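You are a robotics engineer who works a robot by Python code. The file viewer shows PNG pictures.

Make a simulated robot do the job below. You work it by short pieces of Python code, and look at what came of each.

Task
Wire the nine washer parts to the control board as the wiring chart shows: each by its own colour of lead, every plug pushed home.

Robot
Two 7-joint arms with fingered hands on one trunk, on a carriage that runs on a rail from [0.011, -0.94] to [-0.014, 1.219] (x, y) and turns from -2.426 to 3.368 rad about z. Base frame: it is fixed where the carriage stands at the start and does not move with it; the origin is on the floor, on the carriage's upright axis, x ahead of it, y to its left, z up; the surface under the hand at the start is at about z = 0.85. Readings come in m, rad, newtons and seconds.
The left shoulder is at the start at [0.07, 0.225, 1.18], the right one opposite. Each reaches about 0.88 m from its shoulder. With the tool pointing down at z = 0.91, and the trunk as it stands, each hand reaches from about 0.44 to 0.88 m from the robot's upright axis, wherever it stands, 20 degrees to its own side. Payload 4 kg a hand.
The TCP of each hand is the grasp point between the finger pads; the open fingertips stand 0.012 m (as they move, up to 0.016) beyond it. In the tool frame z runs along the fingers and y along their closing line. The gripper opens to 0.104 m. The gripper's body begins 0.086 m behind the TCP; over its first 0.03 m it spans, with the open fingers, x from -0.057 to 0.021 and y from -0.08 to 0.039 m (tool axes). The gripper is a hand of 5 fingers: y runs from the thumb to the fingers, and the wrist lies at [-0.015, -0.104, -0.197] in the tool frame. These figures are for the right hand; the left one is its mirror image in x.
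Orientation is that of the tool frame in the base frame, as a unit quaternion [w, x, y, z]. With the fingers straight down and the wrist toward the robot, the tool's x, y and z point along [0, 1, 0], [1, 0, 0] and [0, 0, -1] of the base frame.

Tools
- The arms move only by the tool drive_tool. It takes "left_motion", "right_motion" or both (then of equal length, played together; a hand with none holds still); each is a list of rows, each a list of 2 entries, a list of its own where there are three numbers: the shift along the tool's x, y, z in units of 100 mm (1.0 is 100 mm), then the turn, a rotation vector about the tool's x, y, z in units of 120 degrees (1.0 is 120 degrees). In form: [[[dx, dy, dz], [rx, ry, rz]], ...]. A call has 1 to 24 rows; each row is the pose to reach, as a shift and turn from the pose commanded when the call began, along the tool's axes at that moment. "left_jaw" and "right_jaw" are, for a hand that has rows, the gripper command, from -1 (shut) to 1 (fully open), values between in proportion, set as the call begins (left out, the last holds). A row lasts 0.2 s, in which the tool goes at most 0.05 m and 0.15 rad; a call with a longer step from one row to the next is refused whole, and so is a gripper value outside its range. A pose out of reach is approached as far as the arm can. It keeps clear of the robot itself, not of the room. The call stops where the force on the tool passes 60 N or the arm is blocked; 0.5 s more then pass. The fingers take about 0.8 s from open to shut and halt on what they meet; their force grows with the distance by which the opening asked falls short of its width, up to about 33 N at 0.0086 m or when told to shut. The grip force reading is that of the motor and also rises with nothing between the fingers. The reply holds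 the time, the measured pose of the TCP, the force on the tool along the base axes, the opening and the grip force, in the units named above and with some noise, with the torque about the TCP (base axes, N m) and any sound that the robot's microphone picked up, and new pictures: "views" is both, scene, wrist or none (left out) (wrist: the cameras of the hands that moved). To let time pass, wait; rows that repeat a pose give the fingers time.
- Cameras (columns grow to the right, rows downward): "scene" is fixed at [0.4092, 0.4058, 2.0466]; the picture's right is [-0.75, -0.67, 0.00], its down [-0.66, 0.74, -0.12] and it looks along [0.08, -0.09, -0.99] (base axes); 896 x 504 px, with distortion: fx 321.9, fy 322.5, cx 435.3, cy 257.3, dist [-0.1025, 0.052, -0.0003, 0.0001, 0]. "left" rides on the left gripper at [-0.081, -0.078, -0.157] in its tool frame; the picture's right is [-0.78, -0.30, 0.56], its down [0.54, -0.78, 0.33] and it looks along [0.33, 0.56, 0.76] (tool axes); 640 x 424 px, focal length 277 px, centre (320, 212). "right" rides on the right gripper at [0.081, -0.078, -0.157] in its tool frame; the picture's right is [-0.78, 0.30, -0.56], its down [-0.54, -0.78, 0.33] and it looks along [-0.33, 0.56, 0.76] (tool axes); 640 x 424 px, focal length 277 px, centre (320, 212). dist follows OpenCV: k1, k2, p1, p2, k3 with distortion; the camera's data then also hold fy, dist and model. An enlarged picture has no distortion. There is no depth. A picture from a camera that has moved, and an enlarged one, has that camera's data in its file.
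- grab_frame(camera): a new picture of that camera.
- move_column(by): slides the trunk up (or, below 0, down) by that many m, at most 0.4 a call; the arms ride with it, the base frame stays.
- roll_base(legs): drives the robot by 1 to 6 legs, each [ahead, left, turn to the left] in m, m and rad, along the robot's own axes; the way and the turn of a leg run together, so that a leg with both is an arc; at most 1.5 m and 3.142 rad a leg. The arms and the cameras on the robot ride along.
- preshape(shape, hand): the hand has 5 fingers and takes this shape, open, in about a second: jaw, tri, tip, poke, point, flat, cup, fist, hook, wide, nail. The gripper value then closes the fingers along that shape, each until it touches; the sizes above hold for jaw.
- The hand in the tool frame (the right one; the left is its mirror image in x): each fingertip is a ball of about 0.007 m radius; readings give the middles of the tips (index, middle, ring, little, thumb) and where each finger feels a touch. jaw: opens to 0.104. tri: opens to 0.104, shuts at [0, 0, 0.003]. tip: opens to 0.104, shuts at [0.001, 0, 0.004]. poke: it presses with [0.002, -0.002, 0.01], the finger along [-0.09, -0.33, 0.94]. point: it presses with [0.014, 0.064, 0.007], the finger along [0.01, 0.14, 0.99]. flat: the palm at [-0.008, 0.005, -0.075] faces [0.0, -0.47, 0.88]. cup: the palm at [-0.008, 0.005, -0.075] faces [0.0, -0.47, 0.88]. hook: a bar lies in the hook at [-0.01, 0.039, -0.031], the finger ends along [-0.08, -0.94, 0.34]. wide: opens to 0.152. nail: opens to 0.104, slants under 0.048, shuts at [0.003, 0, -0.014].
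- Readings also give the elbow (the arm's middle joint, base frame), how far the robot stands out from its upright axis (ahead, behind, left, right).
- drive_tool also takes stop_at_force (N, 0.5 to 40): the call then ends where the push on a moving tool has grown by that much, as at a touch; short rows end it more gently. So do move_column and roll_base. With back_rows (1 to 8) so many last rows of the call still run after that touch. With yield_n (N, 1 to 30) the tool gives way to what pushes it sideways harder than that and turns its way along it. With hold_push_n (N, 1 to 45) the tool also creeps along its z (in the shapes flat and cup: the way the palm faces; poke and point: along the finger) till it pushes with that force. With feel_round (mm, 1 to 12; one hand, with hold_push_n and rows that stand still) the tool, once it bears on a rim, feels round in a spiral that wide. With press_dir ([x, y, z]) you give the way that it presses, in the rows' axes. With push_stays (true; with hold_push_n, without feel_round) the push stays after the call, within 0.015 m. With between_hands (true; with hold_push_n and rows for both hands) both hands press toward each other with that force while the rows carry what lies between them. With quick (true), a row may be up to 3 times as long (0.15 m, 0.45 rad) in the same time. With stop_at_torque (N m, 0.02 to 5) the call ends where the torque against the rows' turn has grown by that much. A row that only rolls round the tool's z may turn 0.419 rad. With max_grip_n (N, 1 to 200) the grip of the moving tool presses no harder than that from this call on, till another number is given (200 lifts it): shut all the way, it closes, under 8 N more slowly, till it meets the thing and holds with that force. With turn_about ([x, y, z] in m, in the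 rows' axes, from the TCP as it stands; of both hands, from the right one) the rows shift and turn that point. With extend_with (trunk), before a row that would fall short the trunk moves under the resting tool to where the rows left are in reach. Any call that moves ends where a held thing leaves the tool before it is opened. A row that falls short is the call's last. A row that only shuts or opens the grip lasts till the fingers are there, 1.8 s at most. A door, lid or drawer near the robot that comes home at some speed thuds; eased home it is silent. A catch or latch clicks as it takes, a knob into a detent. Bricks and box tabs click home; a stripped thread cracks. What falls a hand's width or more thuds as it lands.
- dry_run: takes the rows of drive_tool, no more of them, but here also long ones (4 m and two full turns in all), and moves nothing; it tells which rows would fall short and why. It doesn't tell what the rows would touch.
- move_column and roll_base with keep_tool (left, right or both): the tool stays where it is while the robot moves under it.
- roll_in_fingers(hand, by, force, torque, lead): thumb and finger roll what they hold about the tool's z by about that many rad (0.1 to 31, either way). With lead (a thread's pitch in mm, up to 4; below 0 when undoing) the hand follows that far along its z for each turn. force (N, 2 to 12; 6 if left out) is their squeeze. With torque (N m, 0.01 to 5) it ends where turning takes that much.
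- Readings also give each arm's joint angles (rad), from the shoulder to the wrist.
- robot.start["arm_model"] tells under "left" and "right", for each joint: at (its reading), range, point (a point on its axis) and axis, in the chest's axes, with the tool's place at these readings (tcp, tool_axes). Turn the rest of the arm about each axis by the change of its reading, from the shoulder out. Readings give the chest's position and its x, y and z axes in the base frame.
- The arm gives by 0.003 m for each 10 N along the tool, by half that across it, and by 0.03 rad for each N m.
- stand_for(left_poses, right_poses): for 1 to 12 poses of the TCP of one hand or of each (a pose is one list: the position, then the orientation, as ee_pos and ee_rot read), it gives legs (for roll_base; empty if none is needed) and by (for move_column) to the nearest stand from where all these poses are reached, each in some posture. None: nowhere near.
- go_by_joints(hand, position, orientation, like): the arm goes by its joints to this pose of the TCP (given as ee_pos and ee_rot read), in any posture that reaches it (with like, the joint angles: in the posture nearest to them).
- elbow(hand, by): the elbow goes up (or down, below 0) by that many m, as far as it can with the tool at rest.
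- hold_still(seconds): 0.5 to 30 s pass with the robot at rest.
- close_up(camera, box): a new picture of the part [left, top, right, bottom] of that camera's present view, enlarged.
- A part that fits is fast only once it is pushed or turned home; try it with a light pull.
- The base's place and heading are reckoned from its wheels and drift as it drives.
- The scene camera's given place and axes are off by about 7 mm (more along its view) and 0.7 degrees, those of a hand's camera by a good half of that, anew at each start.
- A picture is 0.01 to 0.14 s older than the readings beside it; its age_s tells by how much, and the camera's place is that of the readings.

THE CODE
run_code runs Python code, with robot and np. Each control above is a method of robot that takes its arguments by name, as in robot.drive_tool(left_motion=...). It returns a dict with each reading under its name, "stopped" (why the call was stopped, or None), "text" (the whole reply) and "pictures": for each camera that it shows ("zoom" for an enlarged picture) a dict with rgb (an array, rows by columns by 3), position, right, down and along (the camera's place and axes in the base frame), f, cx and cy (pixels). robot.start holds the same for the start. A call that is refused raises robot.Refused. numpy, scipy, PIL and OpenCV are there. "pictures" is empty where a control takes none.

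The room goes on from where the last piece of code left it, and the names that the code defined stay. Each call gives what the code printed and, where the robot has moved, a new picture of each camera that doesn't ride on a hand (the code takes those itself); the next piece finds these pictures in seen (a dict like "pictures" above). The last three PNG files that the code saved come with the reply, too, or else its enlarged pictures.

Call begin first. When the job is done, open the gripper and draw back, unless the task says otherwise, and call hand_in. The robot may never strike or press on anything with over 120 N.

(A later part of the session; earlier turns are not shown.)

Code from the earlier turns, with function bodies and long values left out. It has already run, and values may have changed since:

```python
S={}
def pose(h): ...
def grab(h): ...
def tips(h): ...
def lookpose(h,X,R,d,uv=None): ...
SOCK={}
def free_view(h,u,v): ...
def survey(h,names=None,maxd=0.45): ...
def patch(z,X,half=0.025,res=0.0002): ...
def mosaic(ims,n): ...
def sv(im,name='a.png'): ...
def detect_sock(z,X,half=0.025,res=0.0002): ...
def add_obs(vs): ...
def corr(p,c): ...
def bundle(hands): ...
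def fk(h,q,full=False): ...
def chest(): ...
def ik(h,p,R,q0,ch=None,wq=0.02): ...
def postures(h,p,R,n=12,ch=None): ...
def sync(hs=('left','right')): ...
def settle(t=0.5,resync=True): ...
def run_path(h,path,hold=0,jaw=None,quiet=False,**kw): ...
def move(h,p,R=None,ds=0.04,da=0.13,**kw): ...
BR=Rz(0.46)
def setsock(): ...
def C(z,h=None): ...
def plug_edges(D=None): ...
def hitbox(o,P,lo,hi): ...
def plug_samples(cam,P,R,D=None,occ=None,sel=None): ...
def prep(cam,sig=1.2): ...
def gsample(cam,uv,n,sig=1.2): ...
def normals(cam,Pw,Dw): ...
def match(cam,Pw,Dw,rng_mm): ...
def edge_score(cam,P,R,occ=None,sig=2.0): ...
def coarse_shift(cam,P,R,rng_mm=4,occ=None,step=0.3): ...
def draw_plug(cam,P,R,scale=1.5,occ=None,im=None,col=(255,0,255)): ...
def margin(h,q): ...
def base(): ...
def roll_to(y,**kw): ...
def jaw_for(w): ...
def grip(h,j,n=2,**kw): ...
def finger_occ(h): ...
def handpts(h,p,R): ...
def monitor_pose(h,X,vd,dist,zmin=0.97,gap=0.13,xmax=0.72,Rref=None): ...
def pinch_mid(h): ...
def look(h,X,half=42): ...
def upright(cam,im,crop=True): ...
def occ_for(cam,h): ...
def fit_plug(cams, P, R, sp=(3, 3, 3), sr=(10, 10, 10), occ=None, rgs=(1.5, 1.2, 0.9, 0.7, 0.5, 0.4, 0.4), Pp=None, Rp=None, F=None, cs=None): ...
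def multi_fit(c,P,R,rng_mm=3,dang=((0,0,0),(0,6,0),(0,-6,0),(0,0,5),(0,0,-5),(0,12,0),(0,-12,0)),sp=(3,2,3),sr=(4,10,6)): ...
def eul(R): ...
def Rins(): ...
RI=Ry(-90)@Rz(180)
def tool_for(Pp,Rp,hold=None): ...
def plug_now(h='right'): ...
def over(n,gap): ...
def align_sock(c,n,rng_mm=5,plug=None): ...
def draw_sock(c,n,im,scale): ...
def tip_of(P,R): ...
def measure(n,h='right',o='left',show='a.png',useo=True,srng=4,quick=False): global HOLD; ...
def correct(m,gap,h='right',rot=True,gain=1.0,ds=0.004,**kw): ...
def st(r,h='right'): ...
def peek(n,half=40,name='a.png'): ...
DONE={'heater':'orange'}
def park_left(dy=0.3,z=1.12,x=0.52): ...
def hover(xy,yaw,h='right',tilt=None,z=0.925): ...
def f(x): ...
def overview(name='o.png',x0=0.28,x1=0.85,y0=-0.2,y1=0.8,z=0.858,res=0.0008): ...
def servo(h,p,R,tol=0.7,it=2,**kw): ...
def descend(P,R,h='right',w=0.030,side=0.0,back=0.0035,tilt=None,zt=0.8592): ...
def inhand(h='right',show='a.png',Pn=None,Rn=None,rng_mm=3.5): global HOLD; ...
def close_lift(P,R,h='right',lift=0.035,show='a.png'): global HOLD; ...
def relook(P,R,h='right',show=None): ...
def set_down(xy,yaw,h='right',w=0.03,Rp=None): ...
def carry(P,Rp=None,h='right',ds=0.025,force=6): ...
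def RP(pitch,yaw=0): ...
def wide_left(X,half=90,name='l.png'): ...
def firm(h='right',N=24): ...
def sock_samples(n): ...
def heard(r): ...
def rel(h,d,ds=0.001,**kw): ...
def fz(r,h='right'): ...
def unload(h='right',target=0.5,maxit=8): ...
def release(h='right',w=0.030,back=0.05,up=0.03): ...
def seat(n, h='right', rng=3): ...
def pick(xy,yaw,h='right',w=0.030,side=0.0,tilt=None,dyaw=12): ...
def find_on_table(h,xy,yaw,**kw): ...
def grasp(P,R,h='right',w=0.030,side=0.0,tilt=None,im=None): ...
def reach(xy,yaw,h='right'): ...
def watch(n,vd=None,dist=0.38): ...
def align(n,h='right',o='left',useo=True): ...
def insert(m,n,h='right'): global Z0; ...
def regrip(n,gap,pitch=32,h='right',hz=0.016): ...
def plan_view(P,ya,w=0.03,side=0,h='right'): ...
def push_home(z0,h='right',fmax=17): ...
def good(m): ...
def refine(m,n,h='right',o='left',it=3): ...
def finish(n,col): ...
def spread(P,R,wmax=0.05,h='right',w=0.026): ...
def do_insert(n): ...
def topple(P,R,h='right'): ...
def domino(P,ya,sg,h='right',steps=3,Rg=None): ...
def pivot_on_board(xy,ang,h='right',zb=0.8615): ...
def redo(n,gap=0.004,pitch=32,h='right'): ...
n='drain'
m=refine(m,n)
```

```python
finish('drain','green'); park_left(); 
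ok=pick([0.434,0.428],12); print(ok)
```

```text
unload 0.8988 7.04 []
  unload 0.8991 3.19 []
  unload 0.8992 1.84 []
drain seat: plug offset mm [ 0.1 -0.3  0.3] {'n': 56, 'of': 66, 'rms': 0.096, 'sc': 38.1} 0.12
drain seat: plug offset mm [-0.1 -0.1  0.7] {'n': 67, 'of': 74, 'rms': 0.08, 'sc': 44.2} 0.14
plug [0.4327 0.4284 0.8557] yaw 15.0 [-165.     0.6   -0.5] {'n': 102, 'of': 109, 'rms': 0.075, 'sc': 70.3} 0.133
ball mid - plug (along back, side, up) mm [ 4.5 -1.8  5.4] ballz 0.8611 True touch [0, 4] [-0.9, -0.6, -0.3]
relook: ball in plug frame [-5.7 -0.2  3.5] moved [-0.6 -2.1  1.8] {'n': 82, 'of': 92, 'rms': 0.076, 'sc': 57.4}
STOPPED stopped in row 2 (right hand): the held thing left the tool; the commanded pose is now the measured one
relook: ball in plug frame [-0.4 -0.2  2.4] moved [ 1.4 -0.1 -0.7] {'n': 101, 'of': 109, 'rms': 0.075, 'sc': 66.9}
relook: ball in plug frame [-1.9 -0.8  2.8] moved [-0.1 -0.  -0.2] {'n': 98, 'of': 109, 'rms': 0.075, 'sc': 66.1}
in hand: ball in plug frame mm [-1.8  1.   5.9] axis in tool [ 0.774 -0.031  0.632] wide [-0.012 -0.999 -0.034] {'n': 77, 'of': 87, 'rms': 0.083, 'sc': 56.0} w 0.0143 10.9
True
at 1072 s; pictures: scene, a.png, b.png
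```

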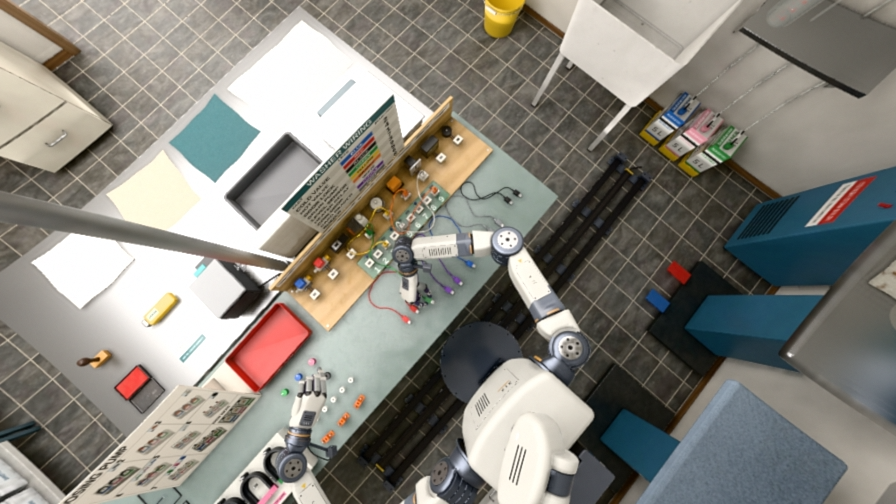

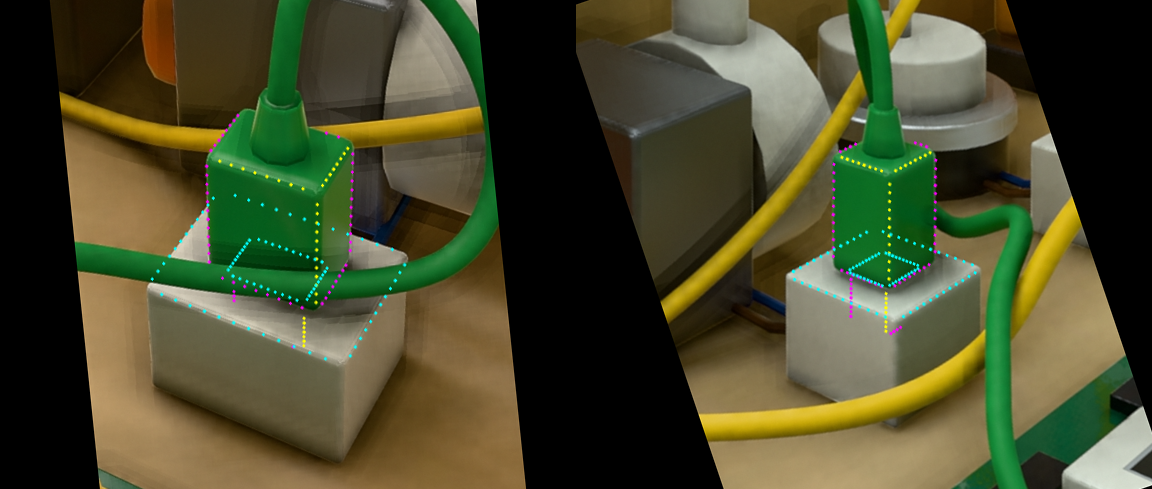

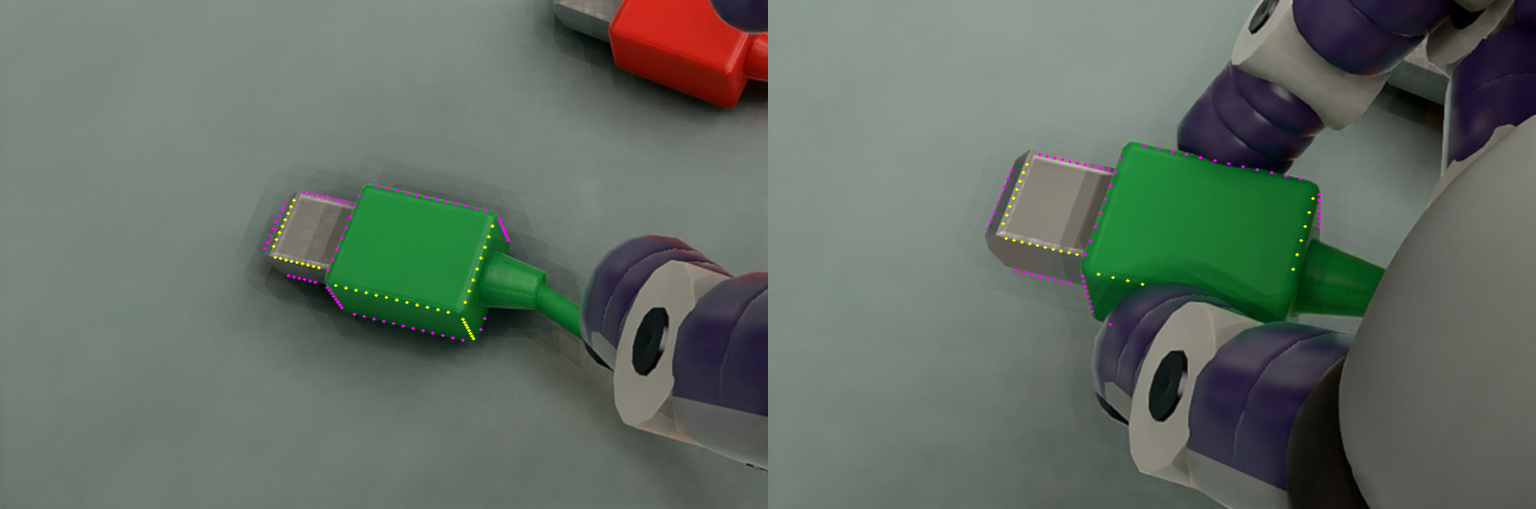

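```python
carry([0.46,0.425,0.99],RP(10,5),force=None); carry([0.50,0.40,1.13],RP(45,0),force=None)
roll_to(0.33)
carry([0.60,0.20,1.10],RP(90,0),force=None)
n='p7'; carry(over(n,0.13),BR@RI,force=None); carry(over(n,0.05),BR@RI,force=None)
watch(n); overview(y0=-0.1,y1=0.7); wide_left(SOCK[n]+[0.0,0.0,0.03],85)
```

```text
monitor (0, -30, 40) [0.7141 0.4171 1.0316] [ 1.    0.59 -0.82  1.36 -1.32  0.69  1.74]
at 1087 s; pictures: scene, o.png, l.png
```

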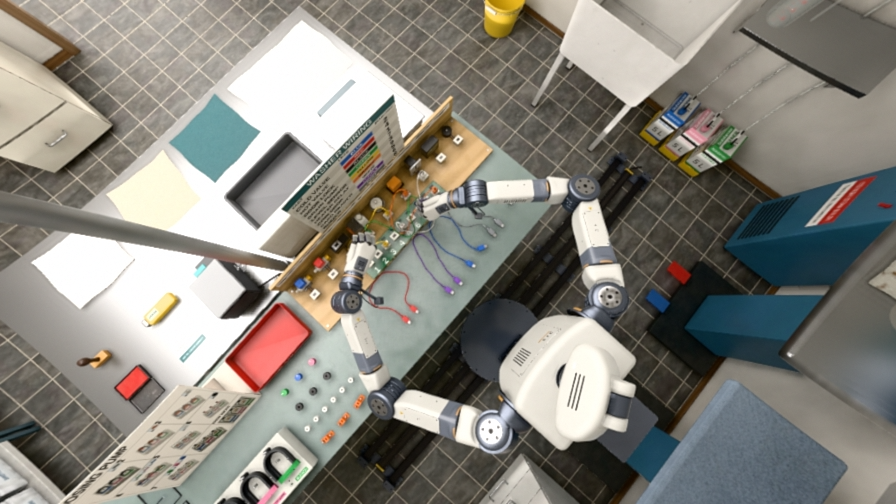

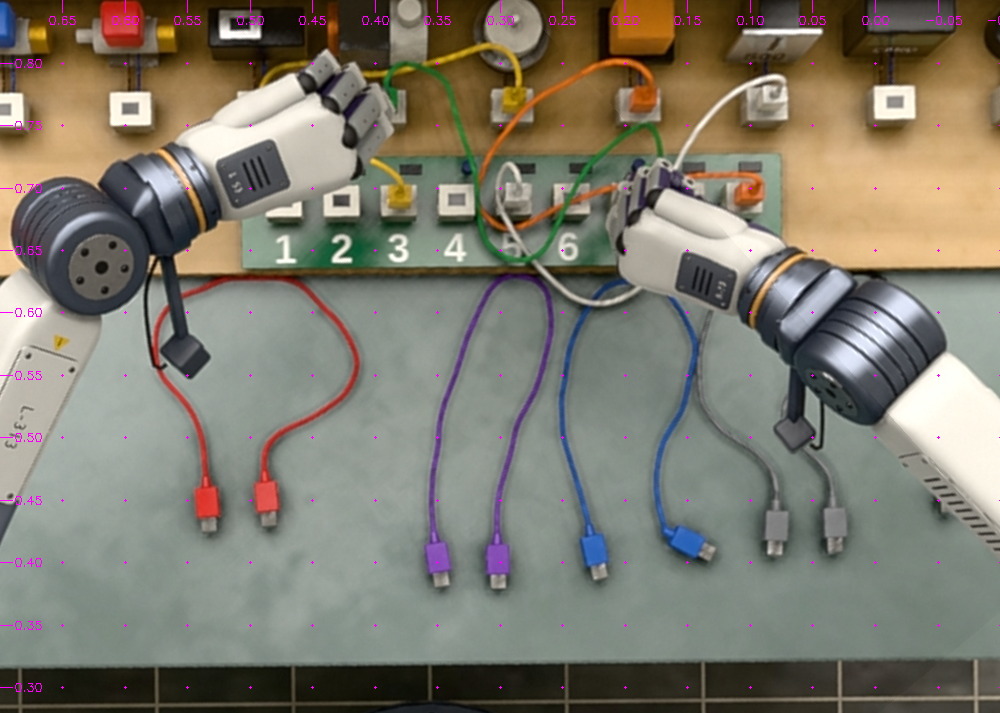

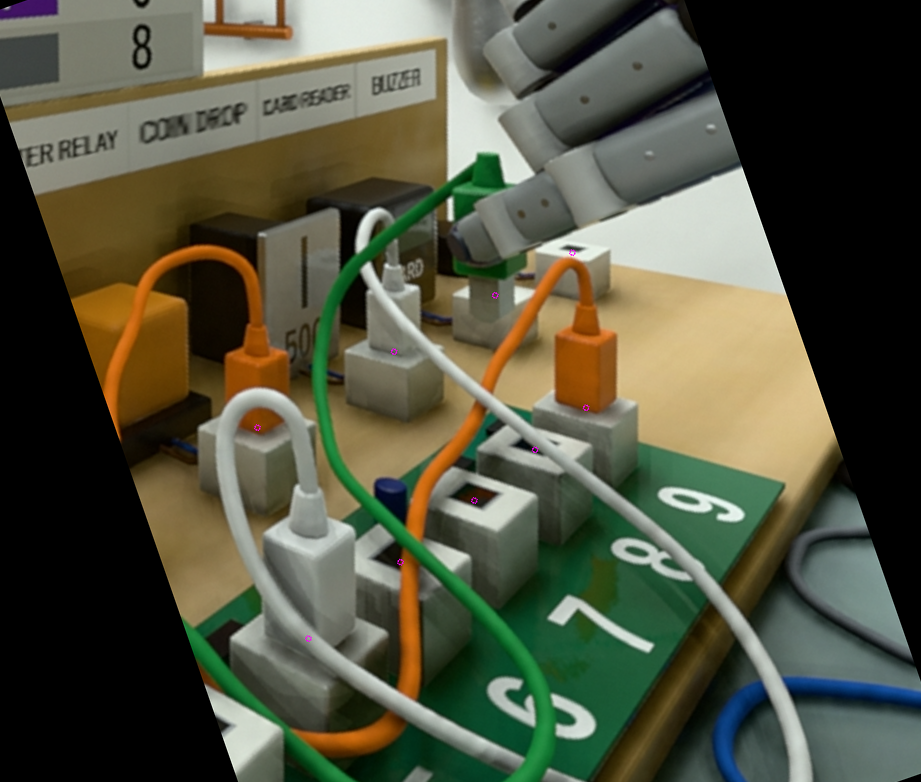

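```python
n='p7'
m=do_insert('p7')
print(m if not isinstance(m,dict) else {k:v for k,v in m.items() if k not in('im','rgb')})
```

```text
07,  0.0001]],

       [[ 0.    ,  0.    ,  0.    ],
        [ 0.    ,  0.    ,  0.    ],
        [ 0.    ,  0.    ,  0.    ],
        ...,
        [ 0.    ,  0.    ,  0.    ],
        [ 0.    ,  0.    ,  0.    ],
        [ 0.    ,  0.    ,  0.    ]]], shape=(424, 640, 3), dtype=float32)), 'pos0': array([0.5054, 0.1211, 0.952 ])}, {'position': array([0.5542, 0.5168, 1.0449]), 'right': array([-0.2308, -0.2154, -0.9488]), 'down': array([ 0.6243,  0.7152, -0.3143]), 'along': array([ 0.7463, -0.6649, -0.0306]), 'f': 1632.5, 'cx': -571.1, 'cy': 720.7, 'age_s': 0.02, 'rgb': array([[[ 22,  22,  16],
        [ 22,  21,  16],
        [ 24,  22,  19],
        ...,
        [ 58, 102,  71],
        [ 59, 103,  72],
        [ 61, 104,  74]],

       [[ 25,  24,  19],
        [ 24,  22,  18],
        [ 23,  21,  18],
        ...,
        [ 59, 104,  72],
        [ 59, 104,  72],
        [ 59, 103,  72]],

       [[ 30,  29,  26],
        [ 25,  24,  21],
        [ 24,  22,  20],
        ...,
        [ 58, 103,  72],
        [ 58, 103,  72],
        [ 60, 103,  72]],

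       ...,

       [[187,  96,   4],
        [186,  96,   4],
        [184,  94,   2],
        ...,
        [ 24,  40,   6],
        [ 30,  38,   3],
        [ 37,  40,   2]],

       [[186,  95,   2],
        [185,  94,   2],
        [184,  94,   3],
        ...,
        [ 15,  42,  11],
        [ 17,  41,   9],
        [ 18,  39,   7]],

       [[184,  95,   1],
        [183,  93,   2],
        [184,  93,   3],
        ...,
        [ 14,  44,  12],
        [ 14,  44,  12],
        [ 13,  41,  11]]], shape=(424, 640, 3), dtype=uint8), 'tp': array([0.7146, 0.4164, 1.03  ]), 'tR': array([[ 0.7648,  0.0006,  0.6442],
       [ 0.3226, -0.866 , -0.3822],
       [ 0.5576,  0.5001, -0.6625]]), 'hand': 'left', 'occ': [(array([0.68  , 0.217 , 0.9177]), 0.0085), (array([0.6753, 0.2208, 0.9213]), 0.009), (array([0.6707, 0.2245, 0.9249]), 0.0105), (array([0.6654, 0.2288, 0.929 ]), 0.011), (array([0.6601, 0.2331, 0.9331]), 0.012), (array([0.62  , 0.1671, 0.9595]), 0.022)], '_g2.0': (array([[[ 0.    ,  0.    ,  0.    ],
        [-0.0162, -0.0181, -0.0181],
        [-0.0334, -0.0367, -0.0377],
        ...,
        [-0.0002, -0.0001, -0.0001],
        [ 0.    ,  0.    ,  0.0001],
        [ 0.    ,  0.    ,  0.    ]],

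       [[ 0.    ,  0.    ,  0.    ],
        [-0.0164, -0.0182, -0.0185],
        [-0.0337, -0.037 , -0.0383],
        ...,
        [-0.0002, -0.0002, -0.0001],
        [-0.    , -0.0001,  0.0001],
        [ 0.    ,  0.    ,  0.    ]],

       [[ 0.    ,  0.    ,  0.    ],
        [-0.0169, -0.0187, -0.0195],
        [-0.0344, -0.0376, -0.0398],
        ...,
        [-0.0004, -0.0005, -0.0002],
        [-0.0001, -0.0002, -0.    ],
        [ 0.    ,  0.    ,  0.    ]],

       ...,

       [[ 0.    ,  0.    ,  0.    ],
        [-0.0034, -0.0017,  0.0022],
        [-0.0057, -0.0026,  0.0053],
        ...,
        [ 0.0548,  0.0135,  0.0025],
        [ 0.0314,  0.0082,  0.002 ],
        [ 0.    ,  0.    ,  0.    ]],

       [[ 0.    ,  0.    ,  0.    ],
        [-0.0027, -0.0015,  0.0026],
        [-0.0047, -0.0023,  0.0053],
        ...,
        [ 0.0435,  0.0075, -0.0022],
        [ 0.0252,  0.0047, -0.001 ],
        [ 0.    ,  0.    ,  0.    ]],

       [[ 0.    ,  0.    ,  0.    ],
        [-0.0025, -0.0013,  0.0028],
        [-0.0043, -0.0021,  0.0055],
        ...,
        [ 0.039 ,  0.0053, -0.004 ],
        [ 0.0227,  0.0033, -0.0021],
        [ 0.    ,  0.    ,  0.    ]]], shape=(424, 640, 3), dtype=float32), array([[[ 0.    ,  0.    ,  0.    ],
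        [ 0.    ,  0.    ,  0.    ],
        [ 0.    ,  0.    ,  0.    ],
        ...,
        [ 0.    ,  0.    ,  0.    ],
        [ 0.    ,  0.    ,  0.    ],
        [ 0.    ,  0.    ,  0.    ]],

       [[ 0.0054,  0.0044,  0.0073],
        [ 0.0052,  0.0042,  0.0069],
        [ 0.0048,  0.0038,  0.0059],
        ...,
        [-0.0012, -0.0017, -0.0016],
        [-0.0013, -0.0019, -0.0017],
        [-0.0013, -0.002 , -0.0017]],

       [[ 0.01  ,  0.0086,  0.0133],
        [ 0.0097,  0.0083,  0.0127],
        [ 0.009 ,  0.0077,  0.0111],
        ...,
        [-0.0021, -0.0032, -0.0031],
        [-0.0023, -0.0035, -0.0032],
        [-0.0024, -0.0037, -0.0033]],

       ...,

       [[ 0.0322,  0.0164, -0.0319],
        [ 0.0326,  0.0166, -0.0317],
        [ 0.0337,  0.0168, -0.0315],
        ...,
        [-0.1279, -0.0344, -0.0031],
        [-0.1384, -0.0404, -0.0078],
        [-0.142 , -0.0426, -0.0095]],

       [[ 0.0137,  0.0064, -0.0195],
        [ 0.014 ,  0.0066, -0.0193],
        [ 0.0147,  0.0069, -0.0189],
        ...,
        [-0.069 , -0.0166,  0.0006],
        [-0.076 , -0.0201, -0.0024],
        [-0.0785, -0.0215, -0.0036]],

       [[ 0.    ,  0.    ,  0.    ],
        [ 0.    ,  0.    ,  0.    ],
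        [ 0.    ,  0.    ,  0.    ],
        ...,
        [ 0.    ,  0.    ,  0.    ],
        [ 0.    ,  0.    ,  0.    ],
        [ 0.    ,  0.    ,  0.    ]]], shape=(424, 640, 3), dtype=float32)), '_g1.2': (array([[[ 0.    ,  0.    ,  0.    ],
        [-0.0052, -0.007 , -0.0041],
        [-0.0154, -0.0178, -0.0153],
        ...,
        [ 0.0004,  0.0006,  0.0007],
        [ 0.0005,  0.0003,  0.0005],
        [ 0.    ,  0.    ,  0.    ]],

       [[ 0.    ,  0.    ,  0.    ],
        [-0.0061, -0.0078, -0.0055],
        [-0.0162, -0.0186, -0.0169],
        ...,
        [ 0.0003,  0.0004,  0.0005],
        [ 0.0004,  0.0001,  0.0003],
        [ 0.    ,  0.    ,  0.    ]],

       [[ 0.    ,  0.    ,  0.    ],
        [-0.0081, -0.0097, -0.0086],
        [-0.0179, -0.0204, -0.0203],
        ...,
        [-0.    , -0.0001,  0.0002],
        [ 0.0001, -0.0003,  0.    ],
        [ 0.    ,  0.    ,  0.    ]],

       ...,

       [[ 0.    ,  0.    ,  0.    ],
        [-0.0031, -0.0022, -0.0003],
        [-0.0044, -0.0026,  0.0024],
        ...,
        [ 0.0462,  0.0104,  0.0021],
        [ 0.0298,  0.0079,  0.003 ],
        [ 0.    ,  0.    ,  0.    ]],

       [[ 0.    ,  0.    ,  0.    ],
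        [-0.0018, -0.0013,  0.0023],
        [-0.0028, -0.0015,  0.0046],
        ...,
        [ 0.0272,  0.0015, -0.0066],
        [ 0.0177,  0.0012, -0.0042],
        [ 0.    ,  0.    ,  0.    ]],

       [[ 0.    ,  0.    ,  0.    ],
        [-0.0015, -0.0011,  0.0031],
        [-0.0023, -0.0012,  0.0053],
        ...,
        [ 0.0196, -0.0014, -0.009 ],
        [ 0.0126, -0.0011, -0.0064],
        [ 0.    ,  0.    ,  0.    ]]], shape=(424, 640, 3), dtype=float32), array([[[ 0.    ,  0.    ,  0.    ],
        [ 0.    ,  0.    ,  0.    ],
        [ 0.    ,  0.    ,  0.    ],
        ...,
        [ 0.    ,  0.    ,  0.    ],
        [ 0.    ,  0.    ,  0.    ],
        [ 0.    ,  0.    ,  0.    ]],

       [[ 0.0065,  0.0056,  0.0101],
        [ 0.0056,  0.0048,  0.0087],
        [ 0.0039,  0.003 ,  0.0057],
        ...,
        [-0.0007, -0.0009, -0.0006],
        [-0.001 , -0.0013, -0.001 ],
        [-0.0012, -0.0015, -0.0011]],

       [[ 0.009 ,  0.0071,  0.013 ],
        [ 0.0079,  0.0061,  0.0113],
        [ 0.0059,  0.0041,  0.0078],
        ...,
        [-0.0017, -0.0025, -0.002 ],
        [-0.0019, -0.003 , -0.0022],
        [-0.0021, -0.0032, -0.0024]],

       ...,

       [[ 0.0076,  0.0008, -0.0366],
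        [ 0.0086,  0.0015, -0.0348],
        [ 0.0108,  0.003 , -0.0315],
        ...,
        [-0.0998, -0.0193,  0.0059],
        [-0.1183, -0.0298, -0.0055],
        [-0.1254, -0.0341, -0.0105]],

       [[ 0.0005, -0.0019, -0.02  ],
        [ 0.0009, -0.0017, -0.0192],
        [ 0.0017, -0.0012, -0.0177],
        ...,
        [-0.0499, -0.0042,  0.0127],
        [-0.0626, -0.0093,  0.0082],
        [-0.0676, -0.0116,  0.006 ]],

       [[ 0.    ,  0.    ,  0.    ],
        [ 0.    ,  0.    ,  0.    ],
        [ 0.    ,  0.    ,  0.    ],
        ...,
        [ 0.    ,  0.    ,  0.    ],
        [ 0.    ,  0.    ,  0.    ],
        [ 0.    ,  0.    ,  0.    ]]], shape=(424, 640, 3), dtype=float32)), 'pos0': array([0.5542, 0.5168, 1.0448])}]}
at 1104 s; pictures: scene, b.png, a.png, c.png
```

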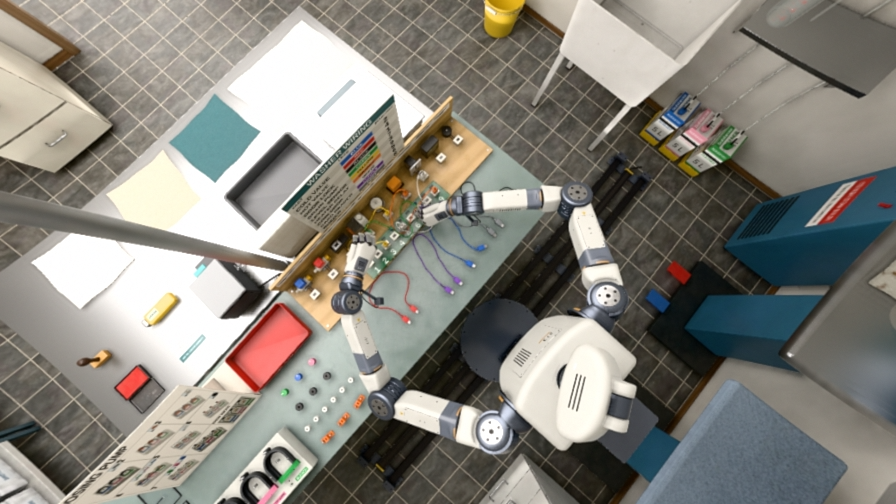

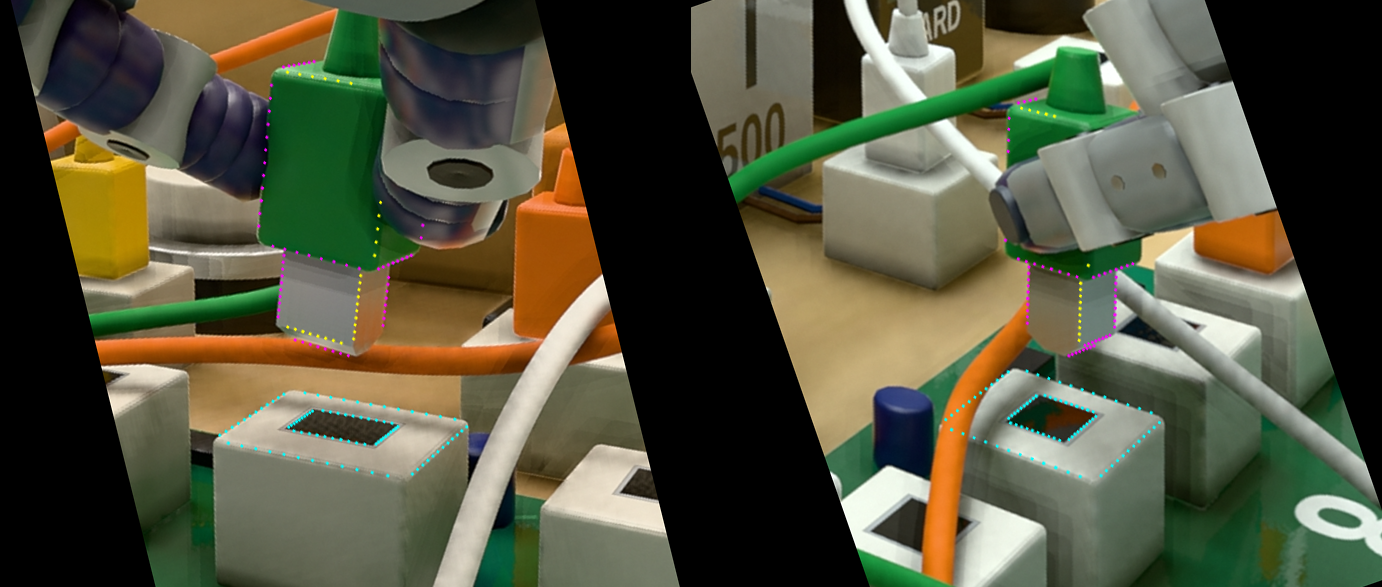

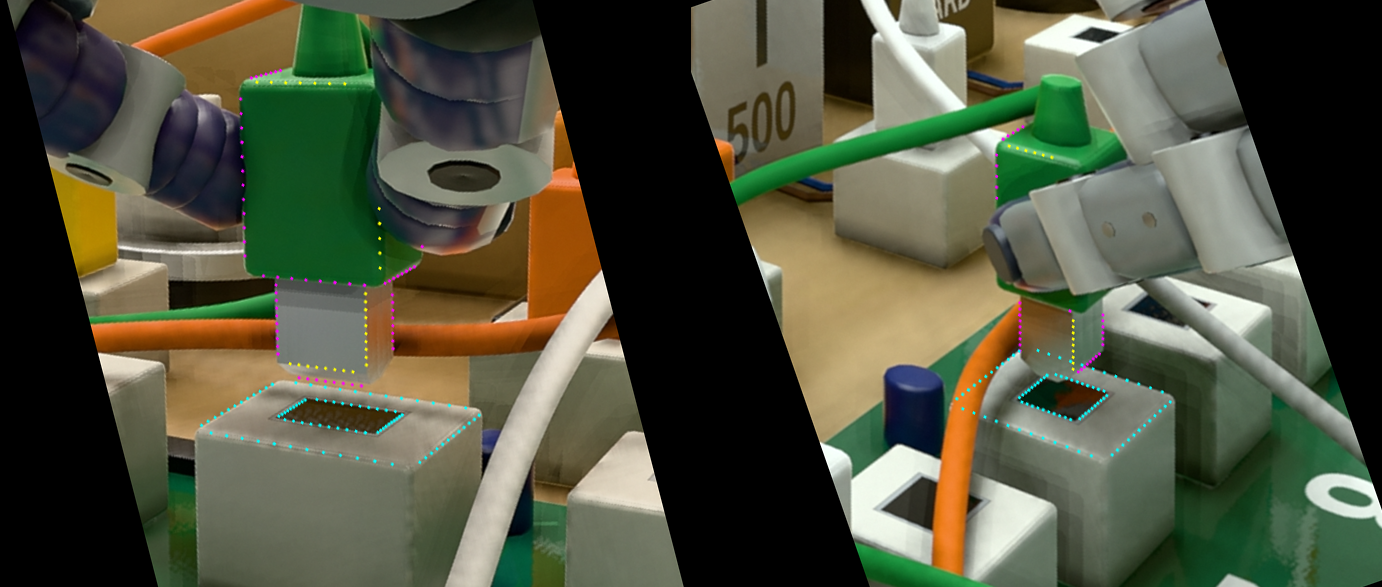

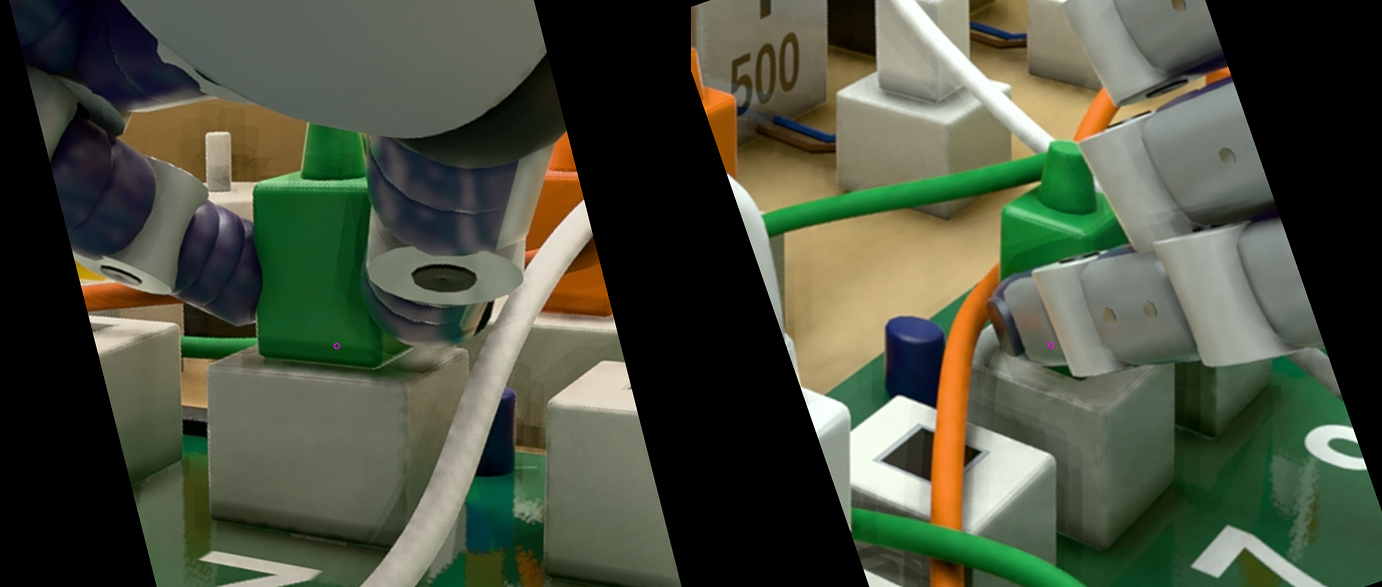

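```python
print(S['heard'], S['right_ee_pos'], S['right_wrist_force'], S['right_gripper_width'])
r=finish('p7','green')
print(list(DONE.keys()))
```

```text
snap [0.6774, 0.2022, 0.9036] [1.3, -0.2, 12.2] 0.0124
  unload 0.9043 5.22 []
  unload 0.9047 2.94 []
  unload 0.9048 1.2 []
p7 seat: plug offset mm [-0.1  0.3  0. ] {'n': 67, 'of': 77, 'rms': 0.093, 'sc': 48.4} 0.15
p7 seat: plug offset mm [ 0.  -0.   0.5] {'n': 60, 'of': 69, 'rms': 0.093, 'sc': 43.5} 0.11
['heater', 'p9', 'level', 'p3', 'p5', 'coin', 'drain', 'p7']
at 1115 s; pictures: scene, a.png
```

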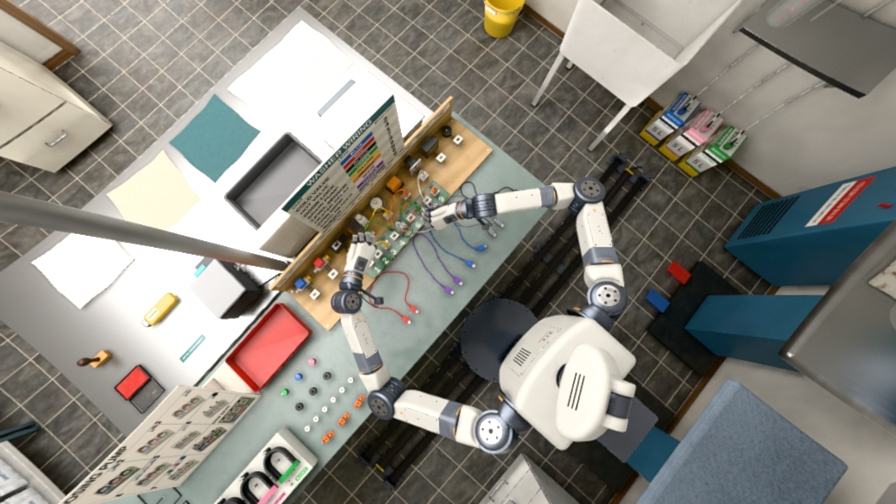

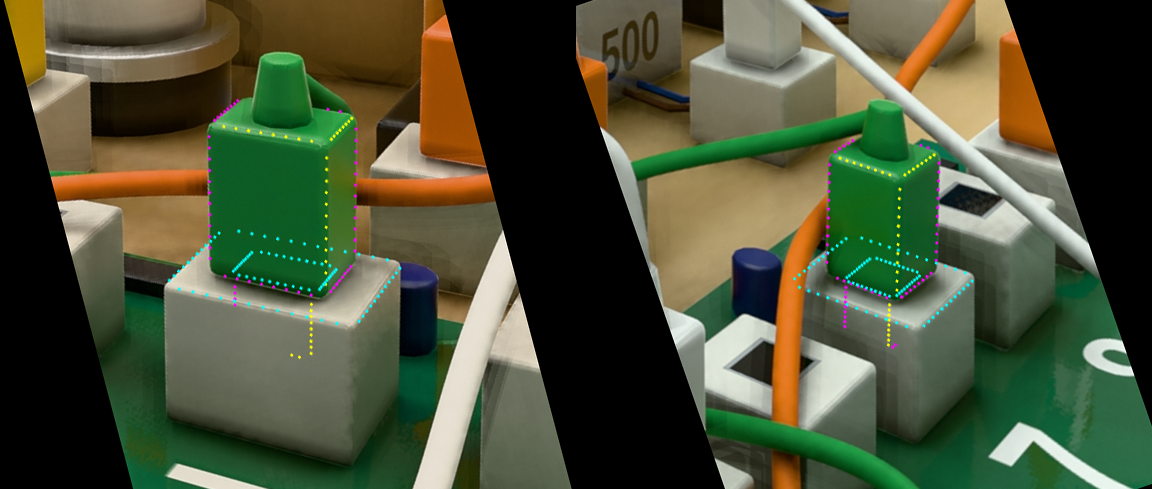

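```python
print(pose('right')[0], pose('left')[0], base())
ims=[wide_left(np.array([0.69,0.24,0.90]),0.12)]
```

```text
[0.6374 0.2032 0.9651] [0.7146 0.4174 1.0301] [-0.006   0.3317 -0.006 ]
at 1115 s; pictures: l.png
```

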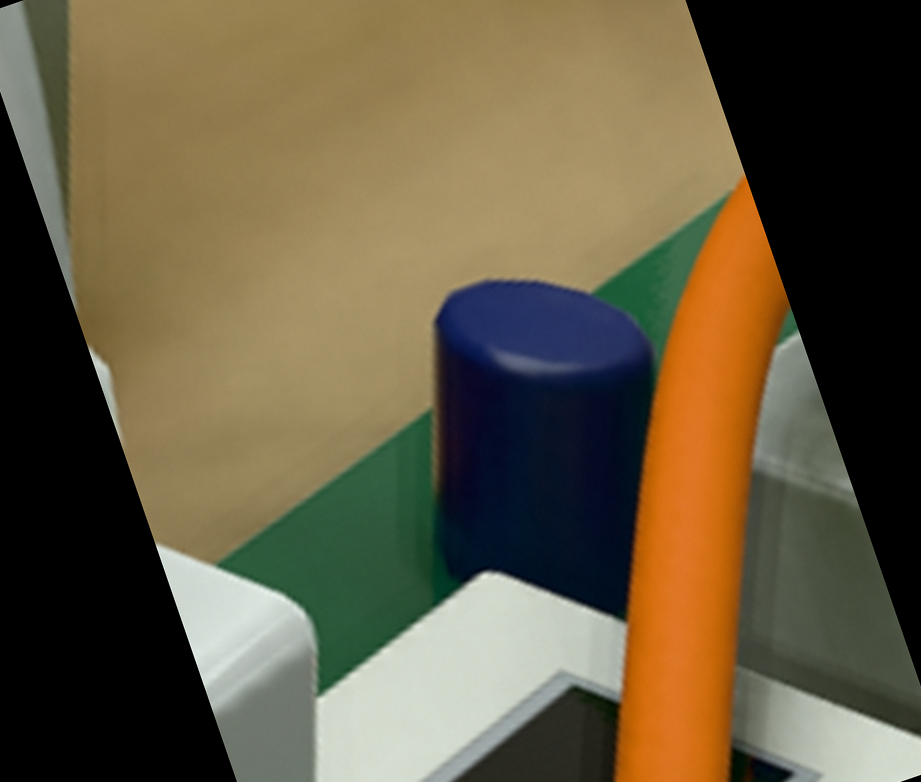

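```python
wide_left(np.array([0.69,0.24,0.90]),110)
p,R=pose('right')
move('right',np.array([0.50,0.08,1.08]),R)
z=robot.grab_frame(camera='right')['pictures']['right']
from PIL import Image
Image.fromarray(z['rgb']).save('r.png')
park_left()
overview()
```

```text
at 1120 s; pictures: scene, l.png, r.png, o.png
```

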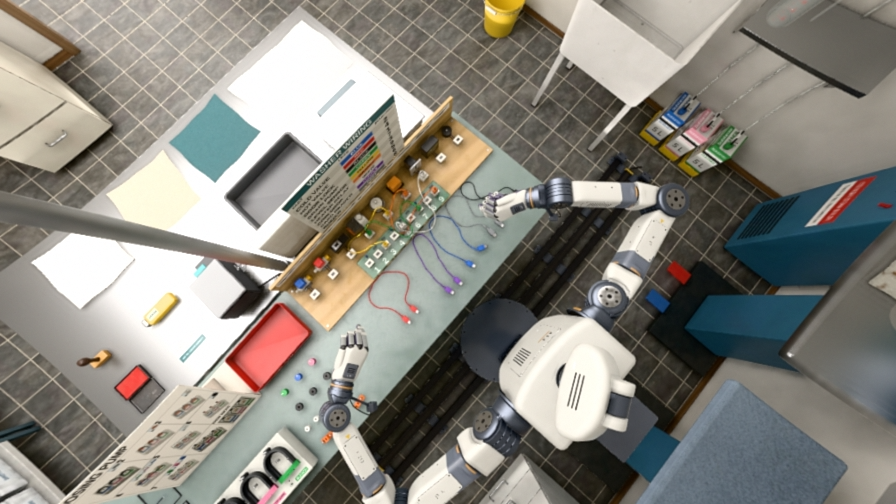

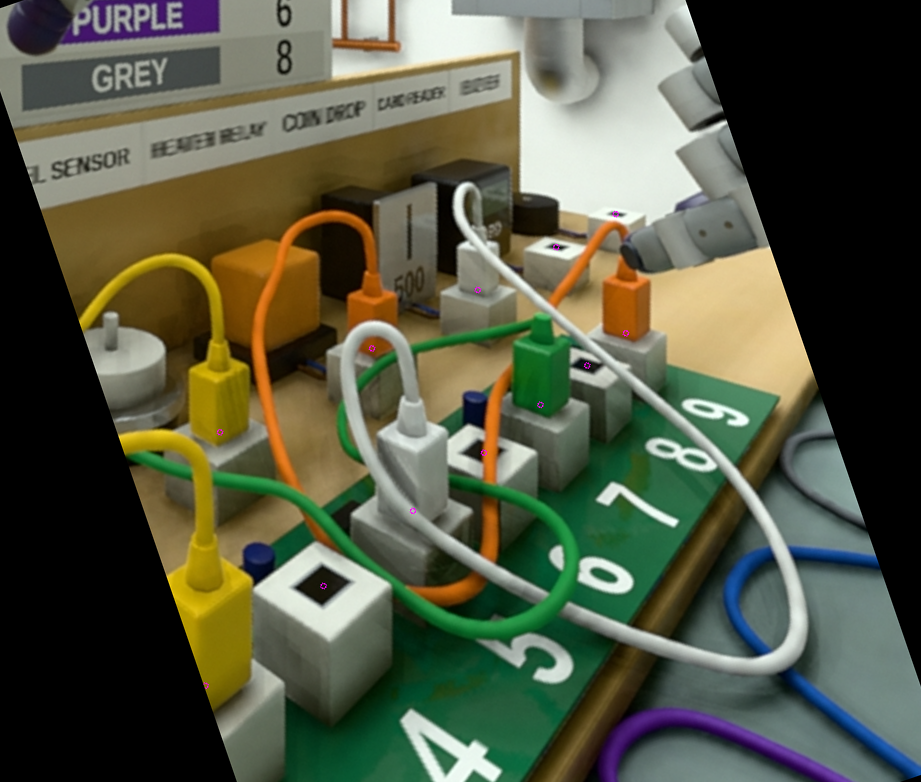

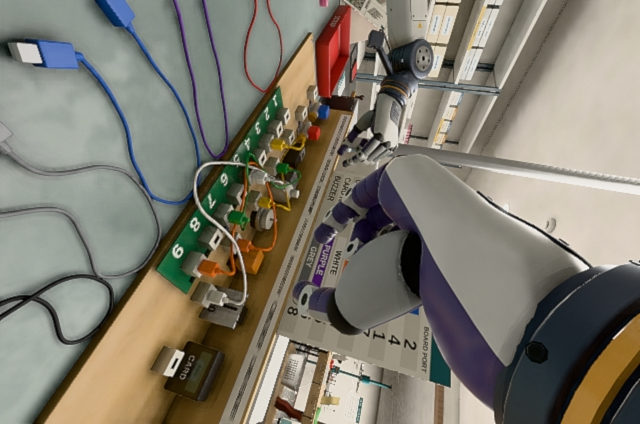

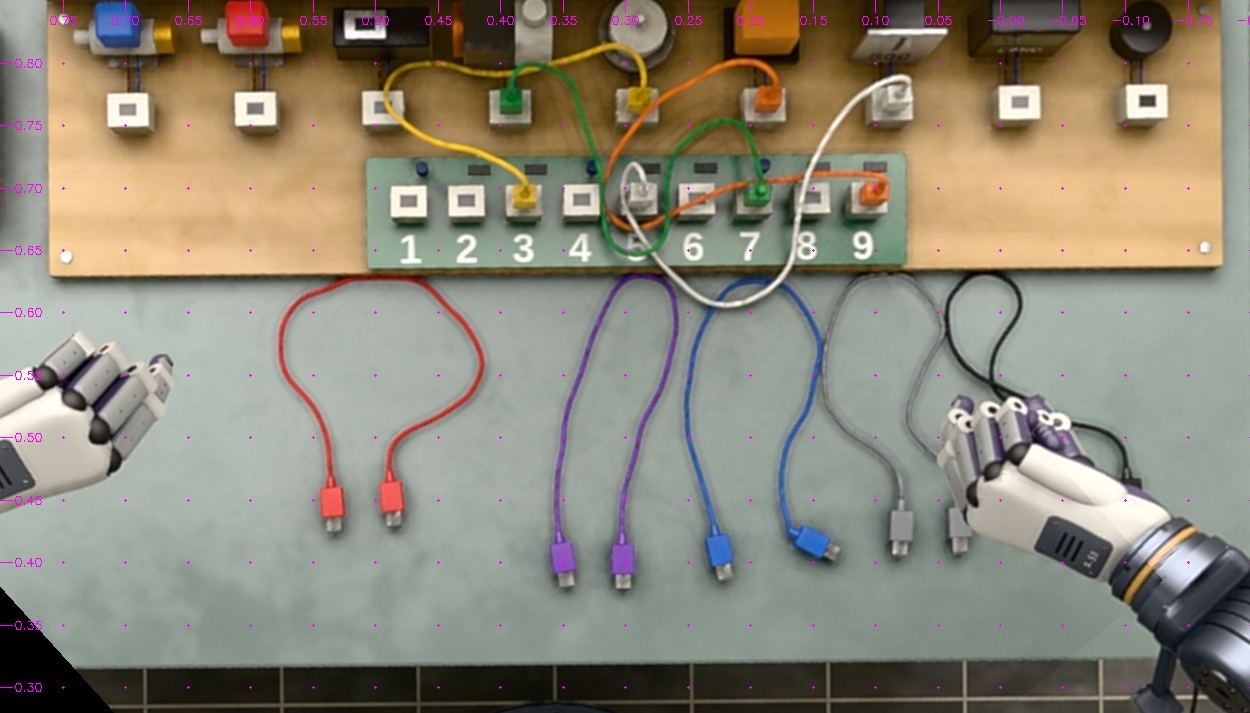

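```python
roll_to(0.25)
print(base())
ok=pick((0.430,0.080),0)
print(ok, S['right_gripper_width'])
```

```text
[-0.0057  0.2487 -0.007 ]
plug [0.4258 0.0794 0.8562] yaw -2.1 [177.9   0.1  -0.3] {'n': 97, 'of': 106, 'rms': 0.059, 'sc': 67.0} 0.122
ball mid - plug (along back, side, up) mm [ 3.8 -1.8  3.6] ballz 0.8598 True touch [4] [-0.3, 0.3, 0.3]
relook: ball in plug frame [-4.   1.1  1.5] moved [-0.2 -0.7  2. ] {'n': 102, 'of': 111, 'rms': 0.062, 'sc': 71.1}
relook: ball in plug frame [-3.  -0.1  1.2] moved [ 1.   0.3 -0.2] {'n': 102, 'of': 113, 'rms': 0.067, 'sc': 70.5}
in hand: ball in plug frame mm [-2.5  1.2  4.7] axis in tool [ 0.771 -0.028  0.636] wide [-0.031 -1.    -0.007] {'n': 76, 'of': 91, 'rms': 0.081, 'sc': 54.0} w 0.0142 10.7
True 0.0142
at 1141 s; pictures: scene, b.png
```

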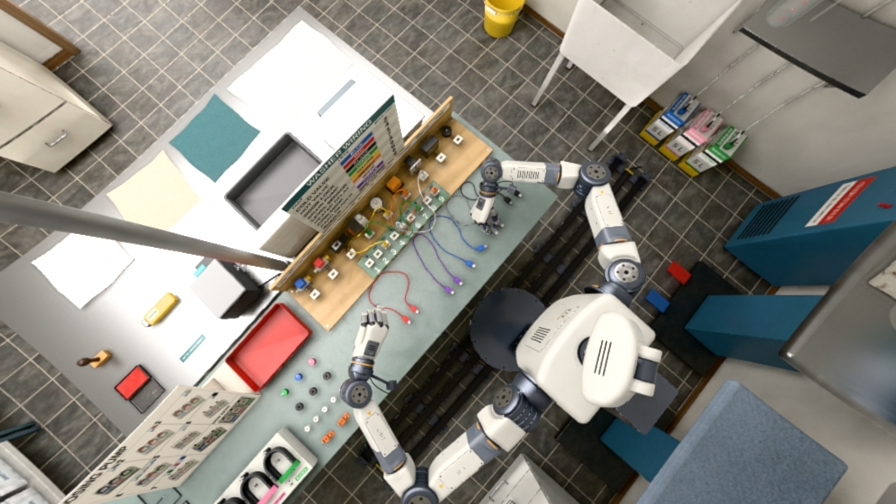

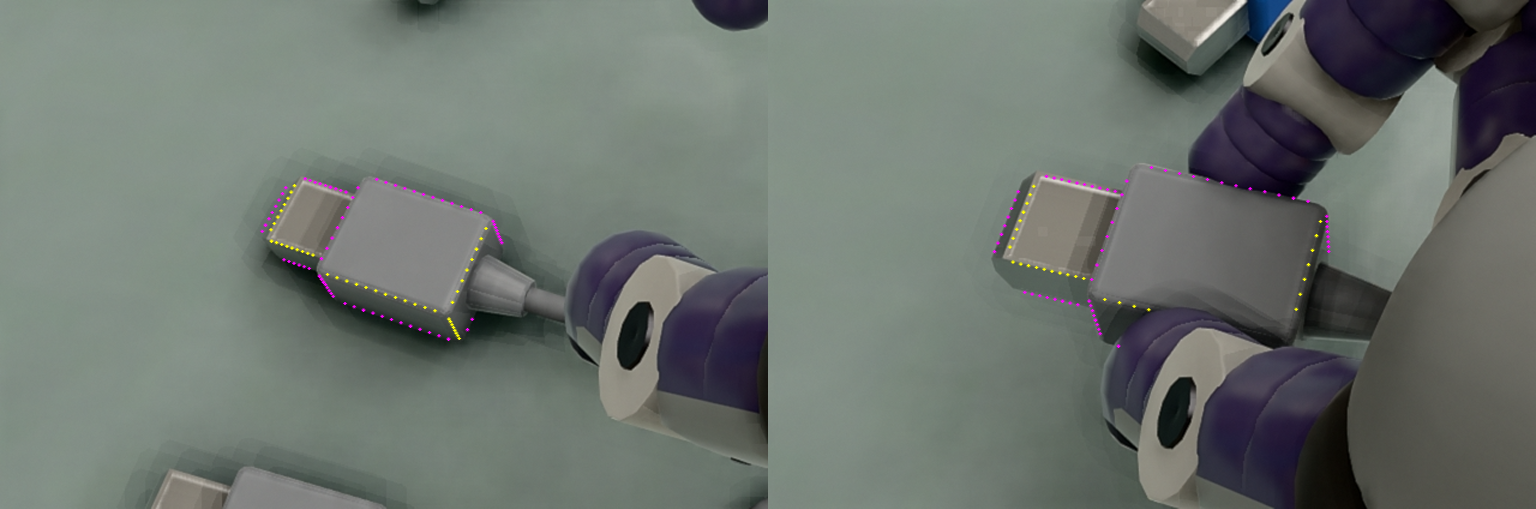

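```python
n='p8'
carry(np.array([0.46,0.09,0.97]),RP(20))
carry(np.array([0.55,0.11,1.04]),RP(90))
carry(over(n,0.05),BR@RI,force=None)
watch(n)
wide_left(SOCK[n]+[0,0,0.02],70)
peek(n,half=70)
overview(y0=-0.2,y1=0.45)
```

```text
monitor (0, -30, 40) [0.7145 0.3721 1.0316] [ 1.01  0.65 -0.83  1.34 -1.2   0.71  1.64]
at 1157 s; pictures: scene, l.png, a.png, o.png
```

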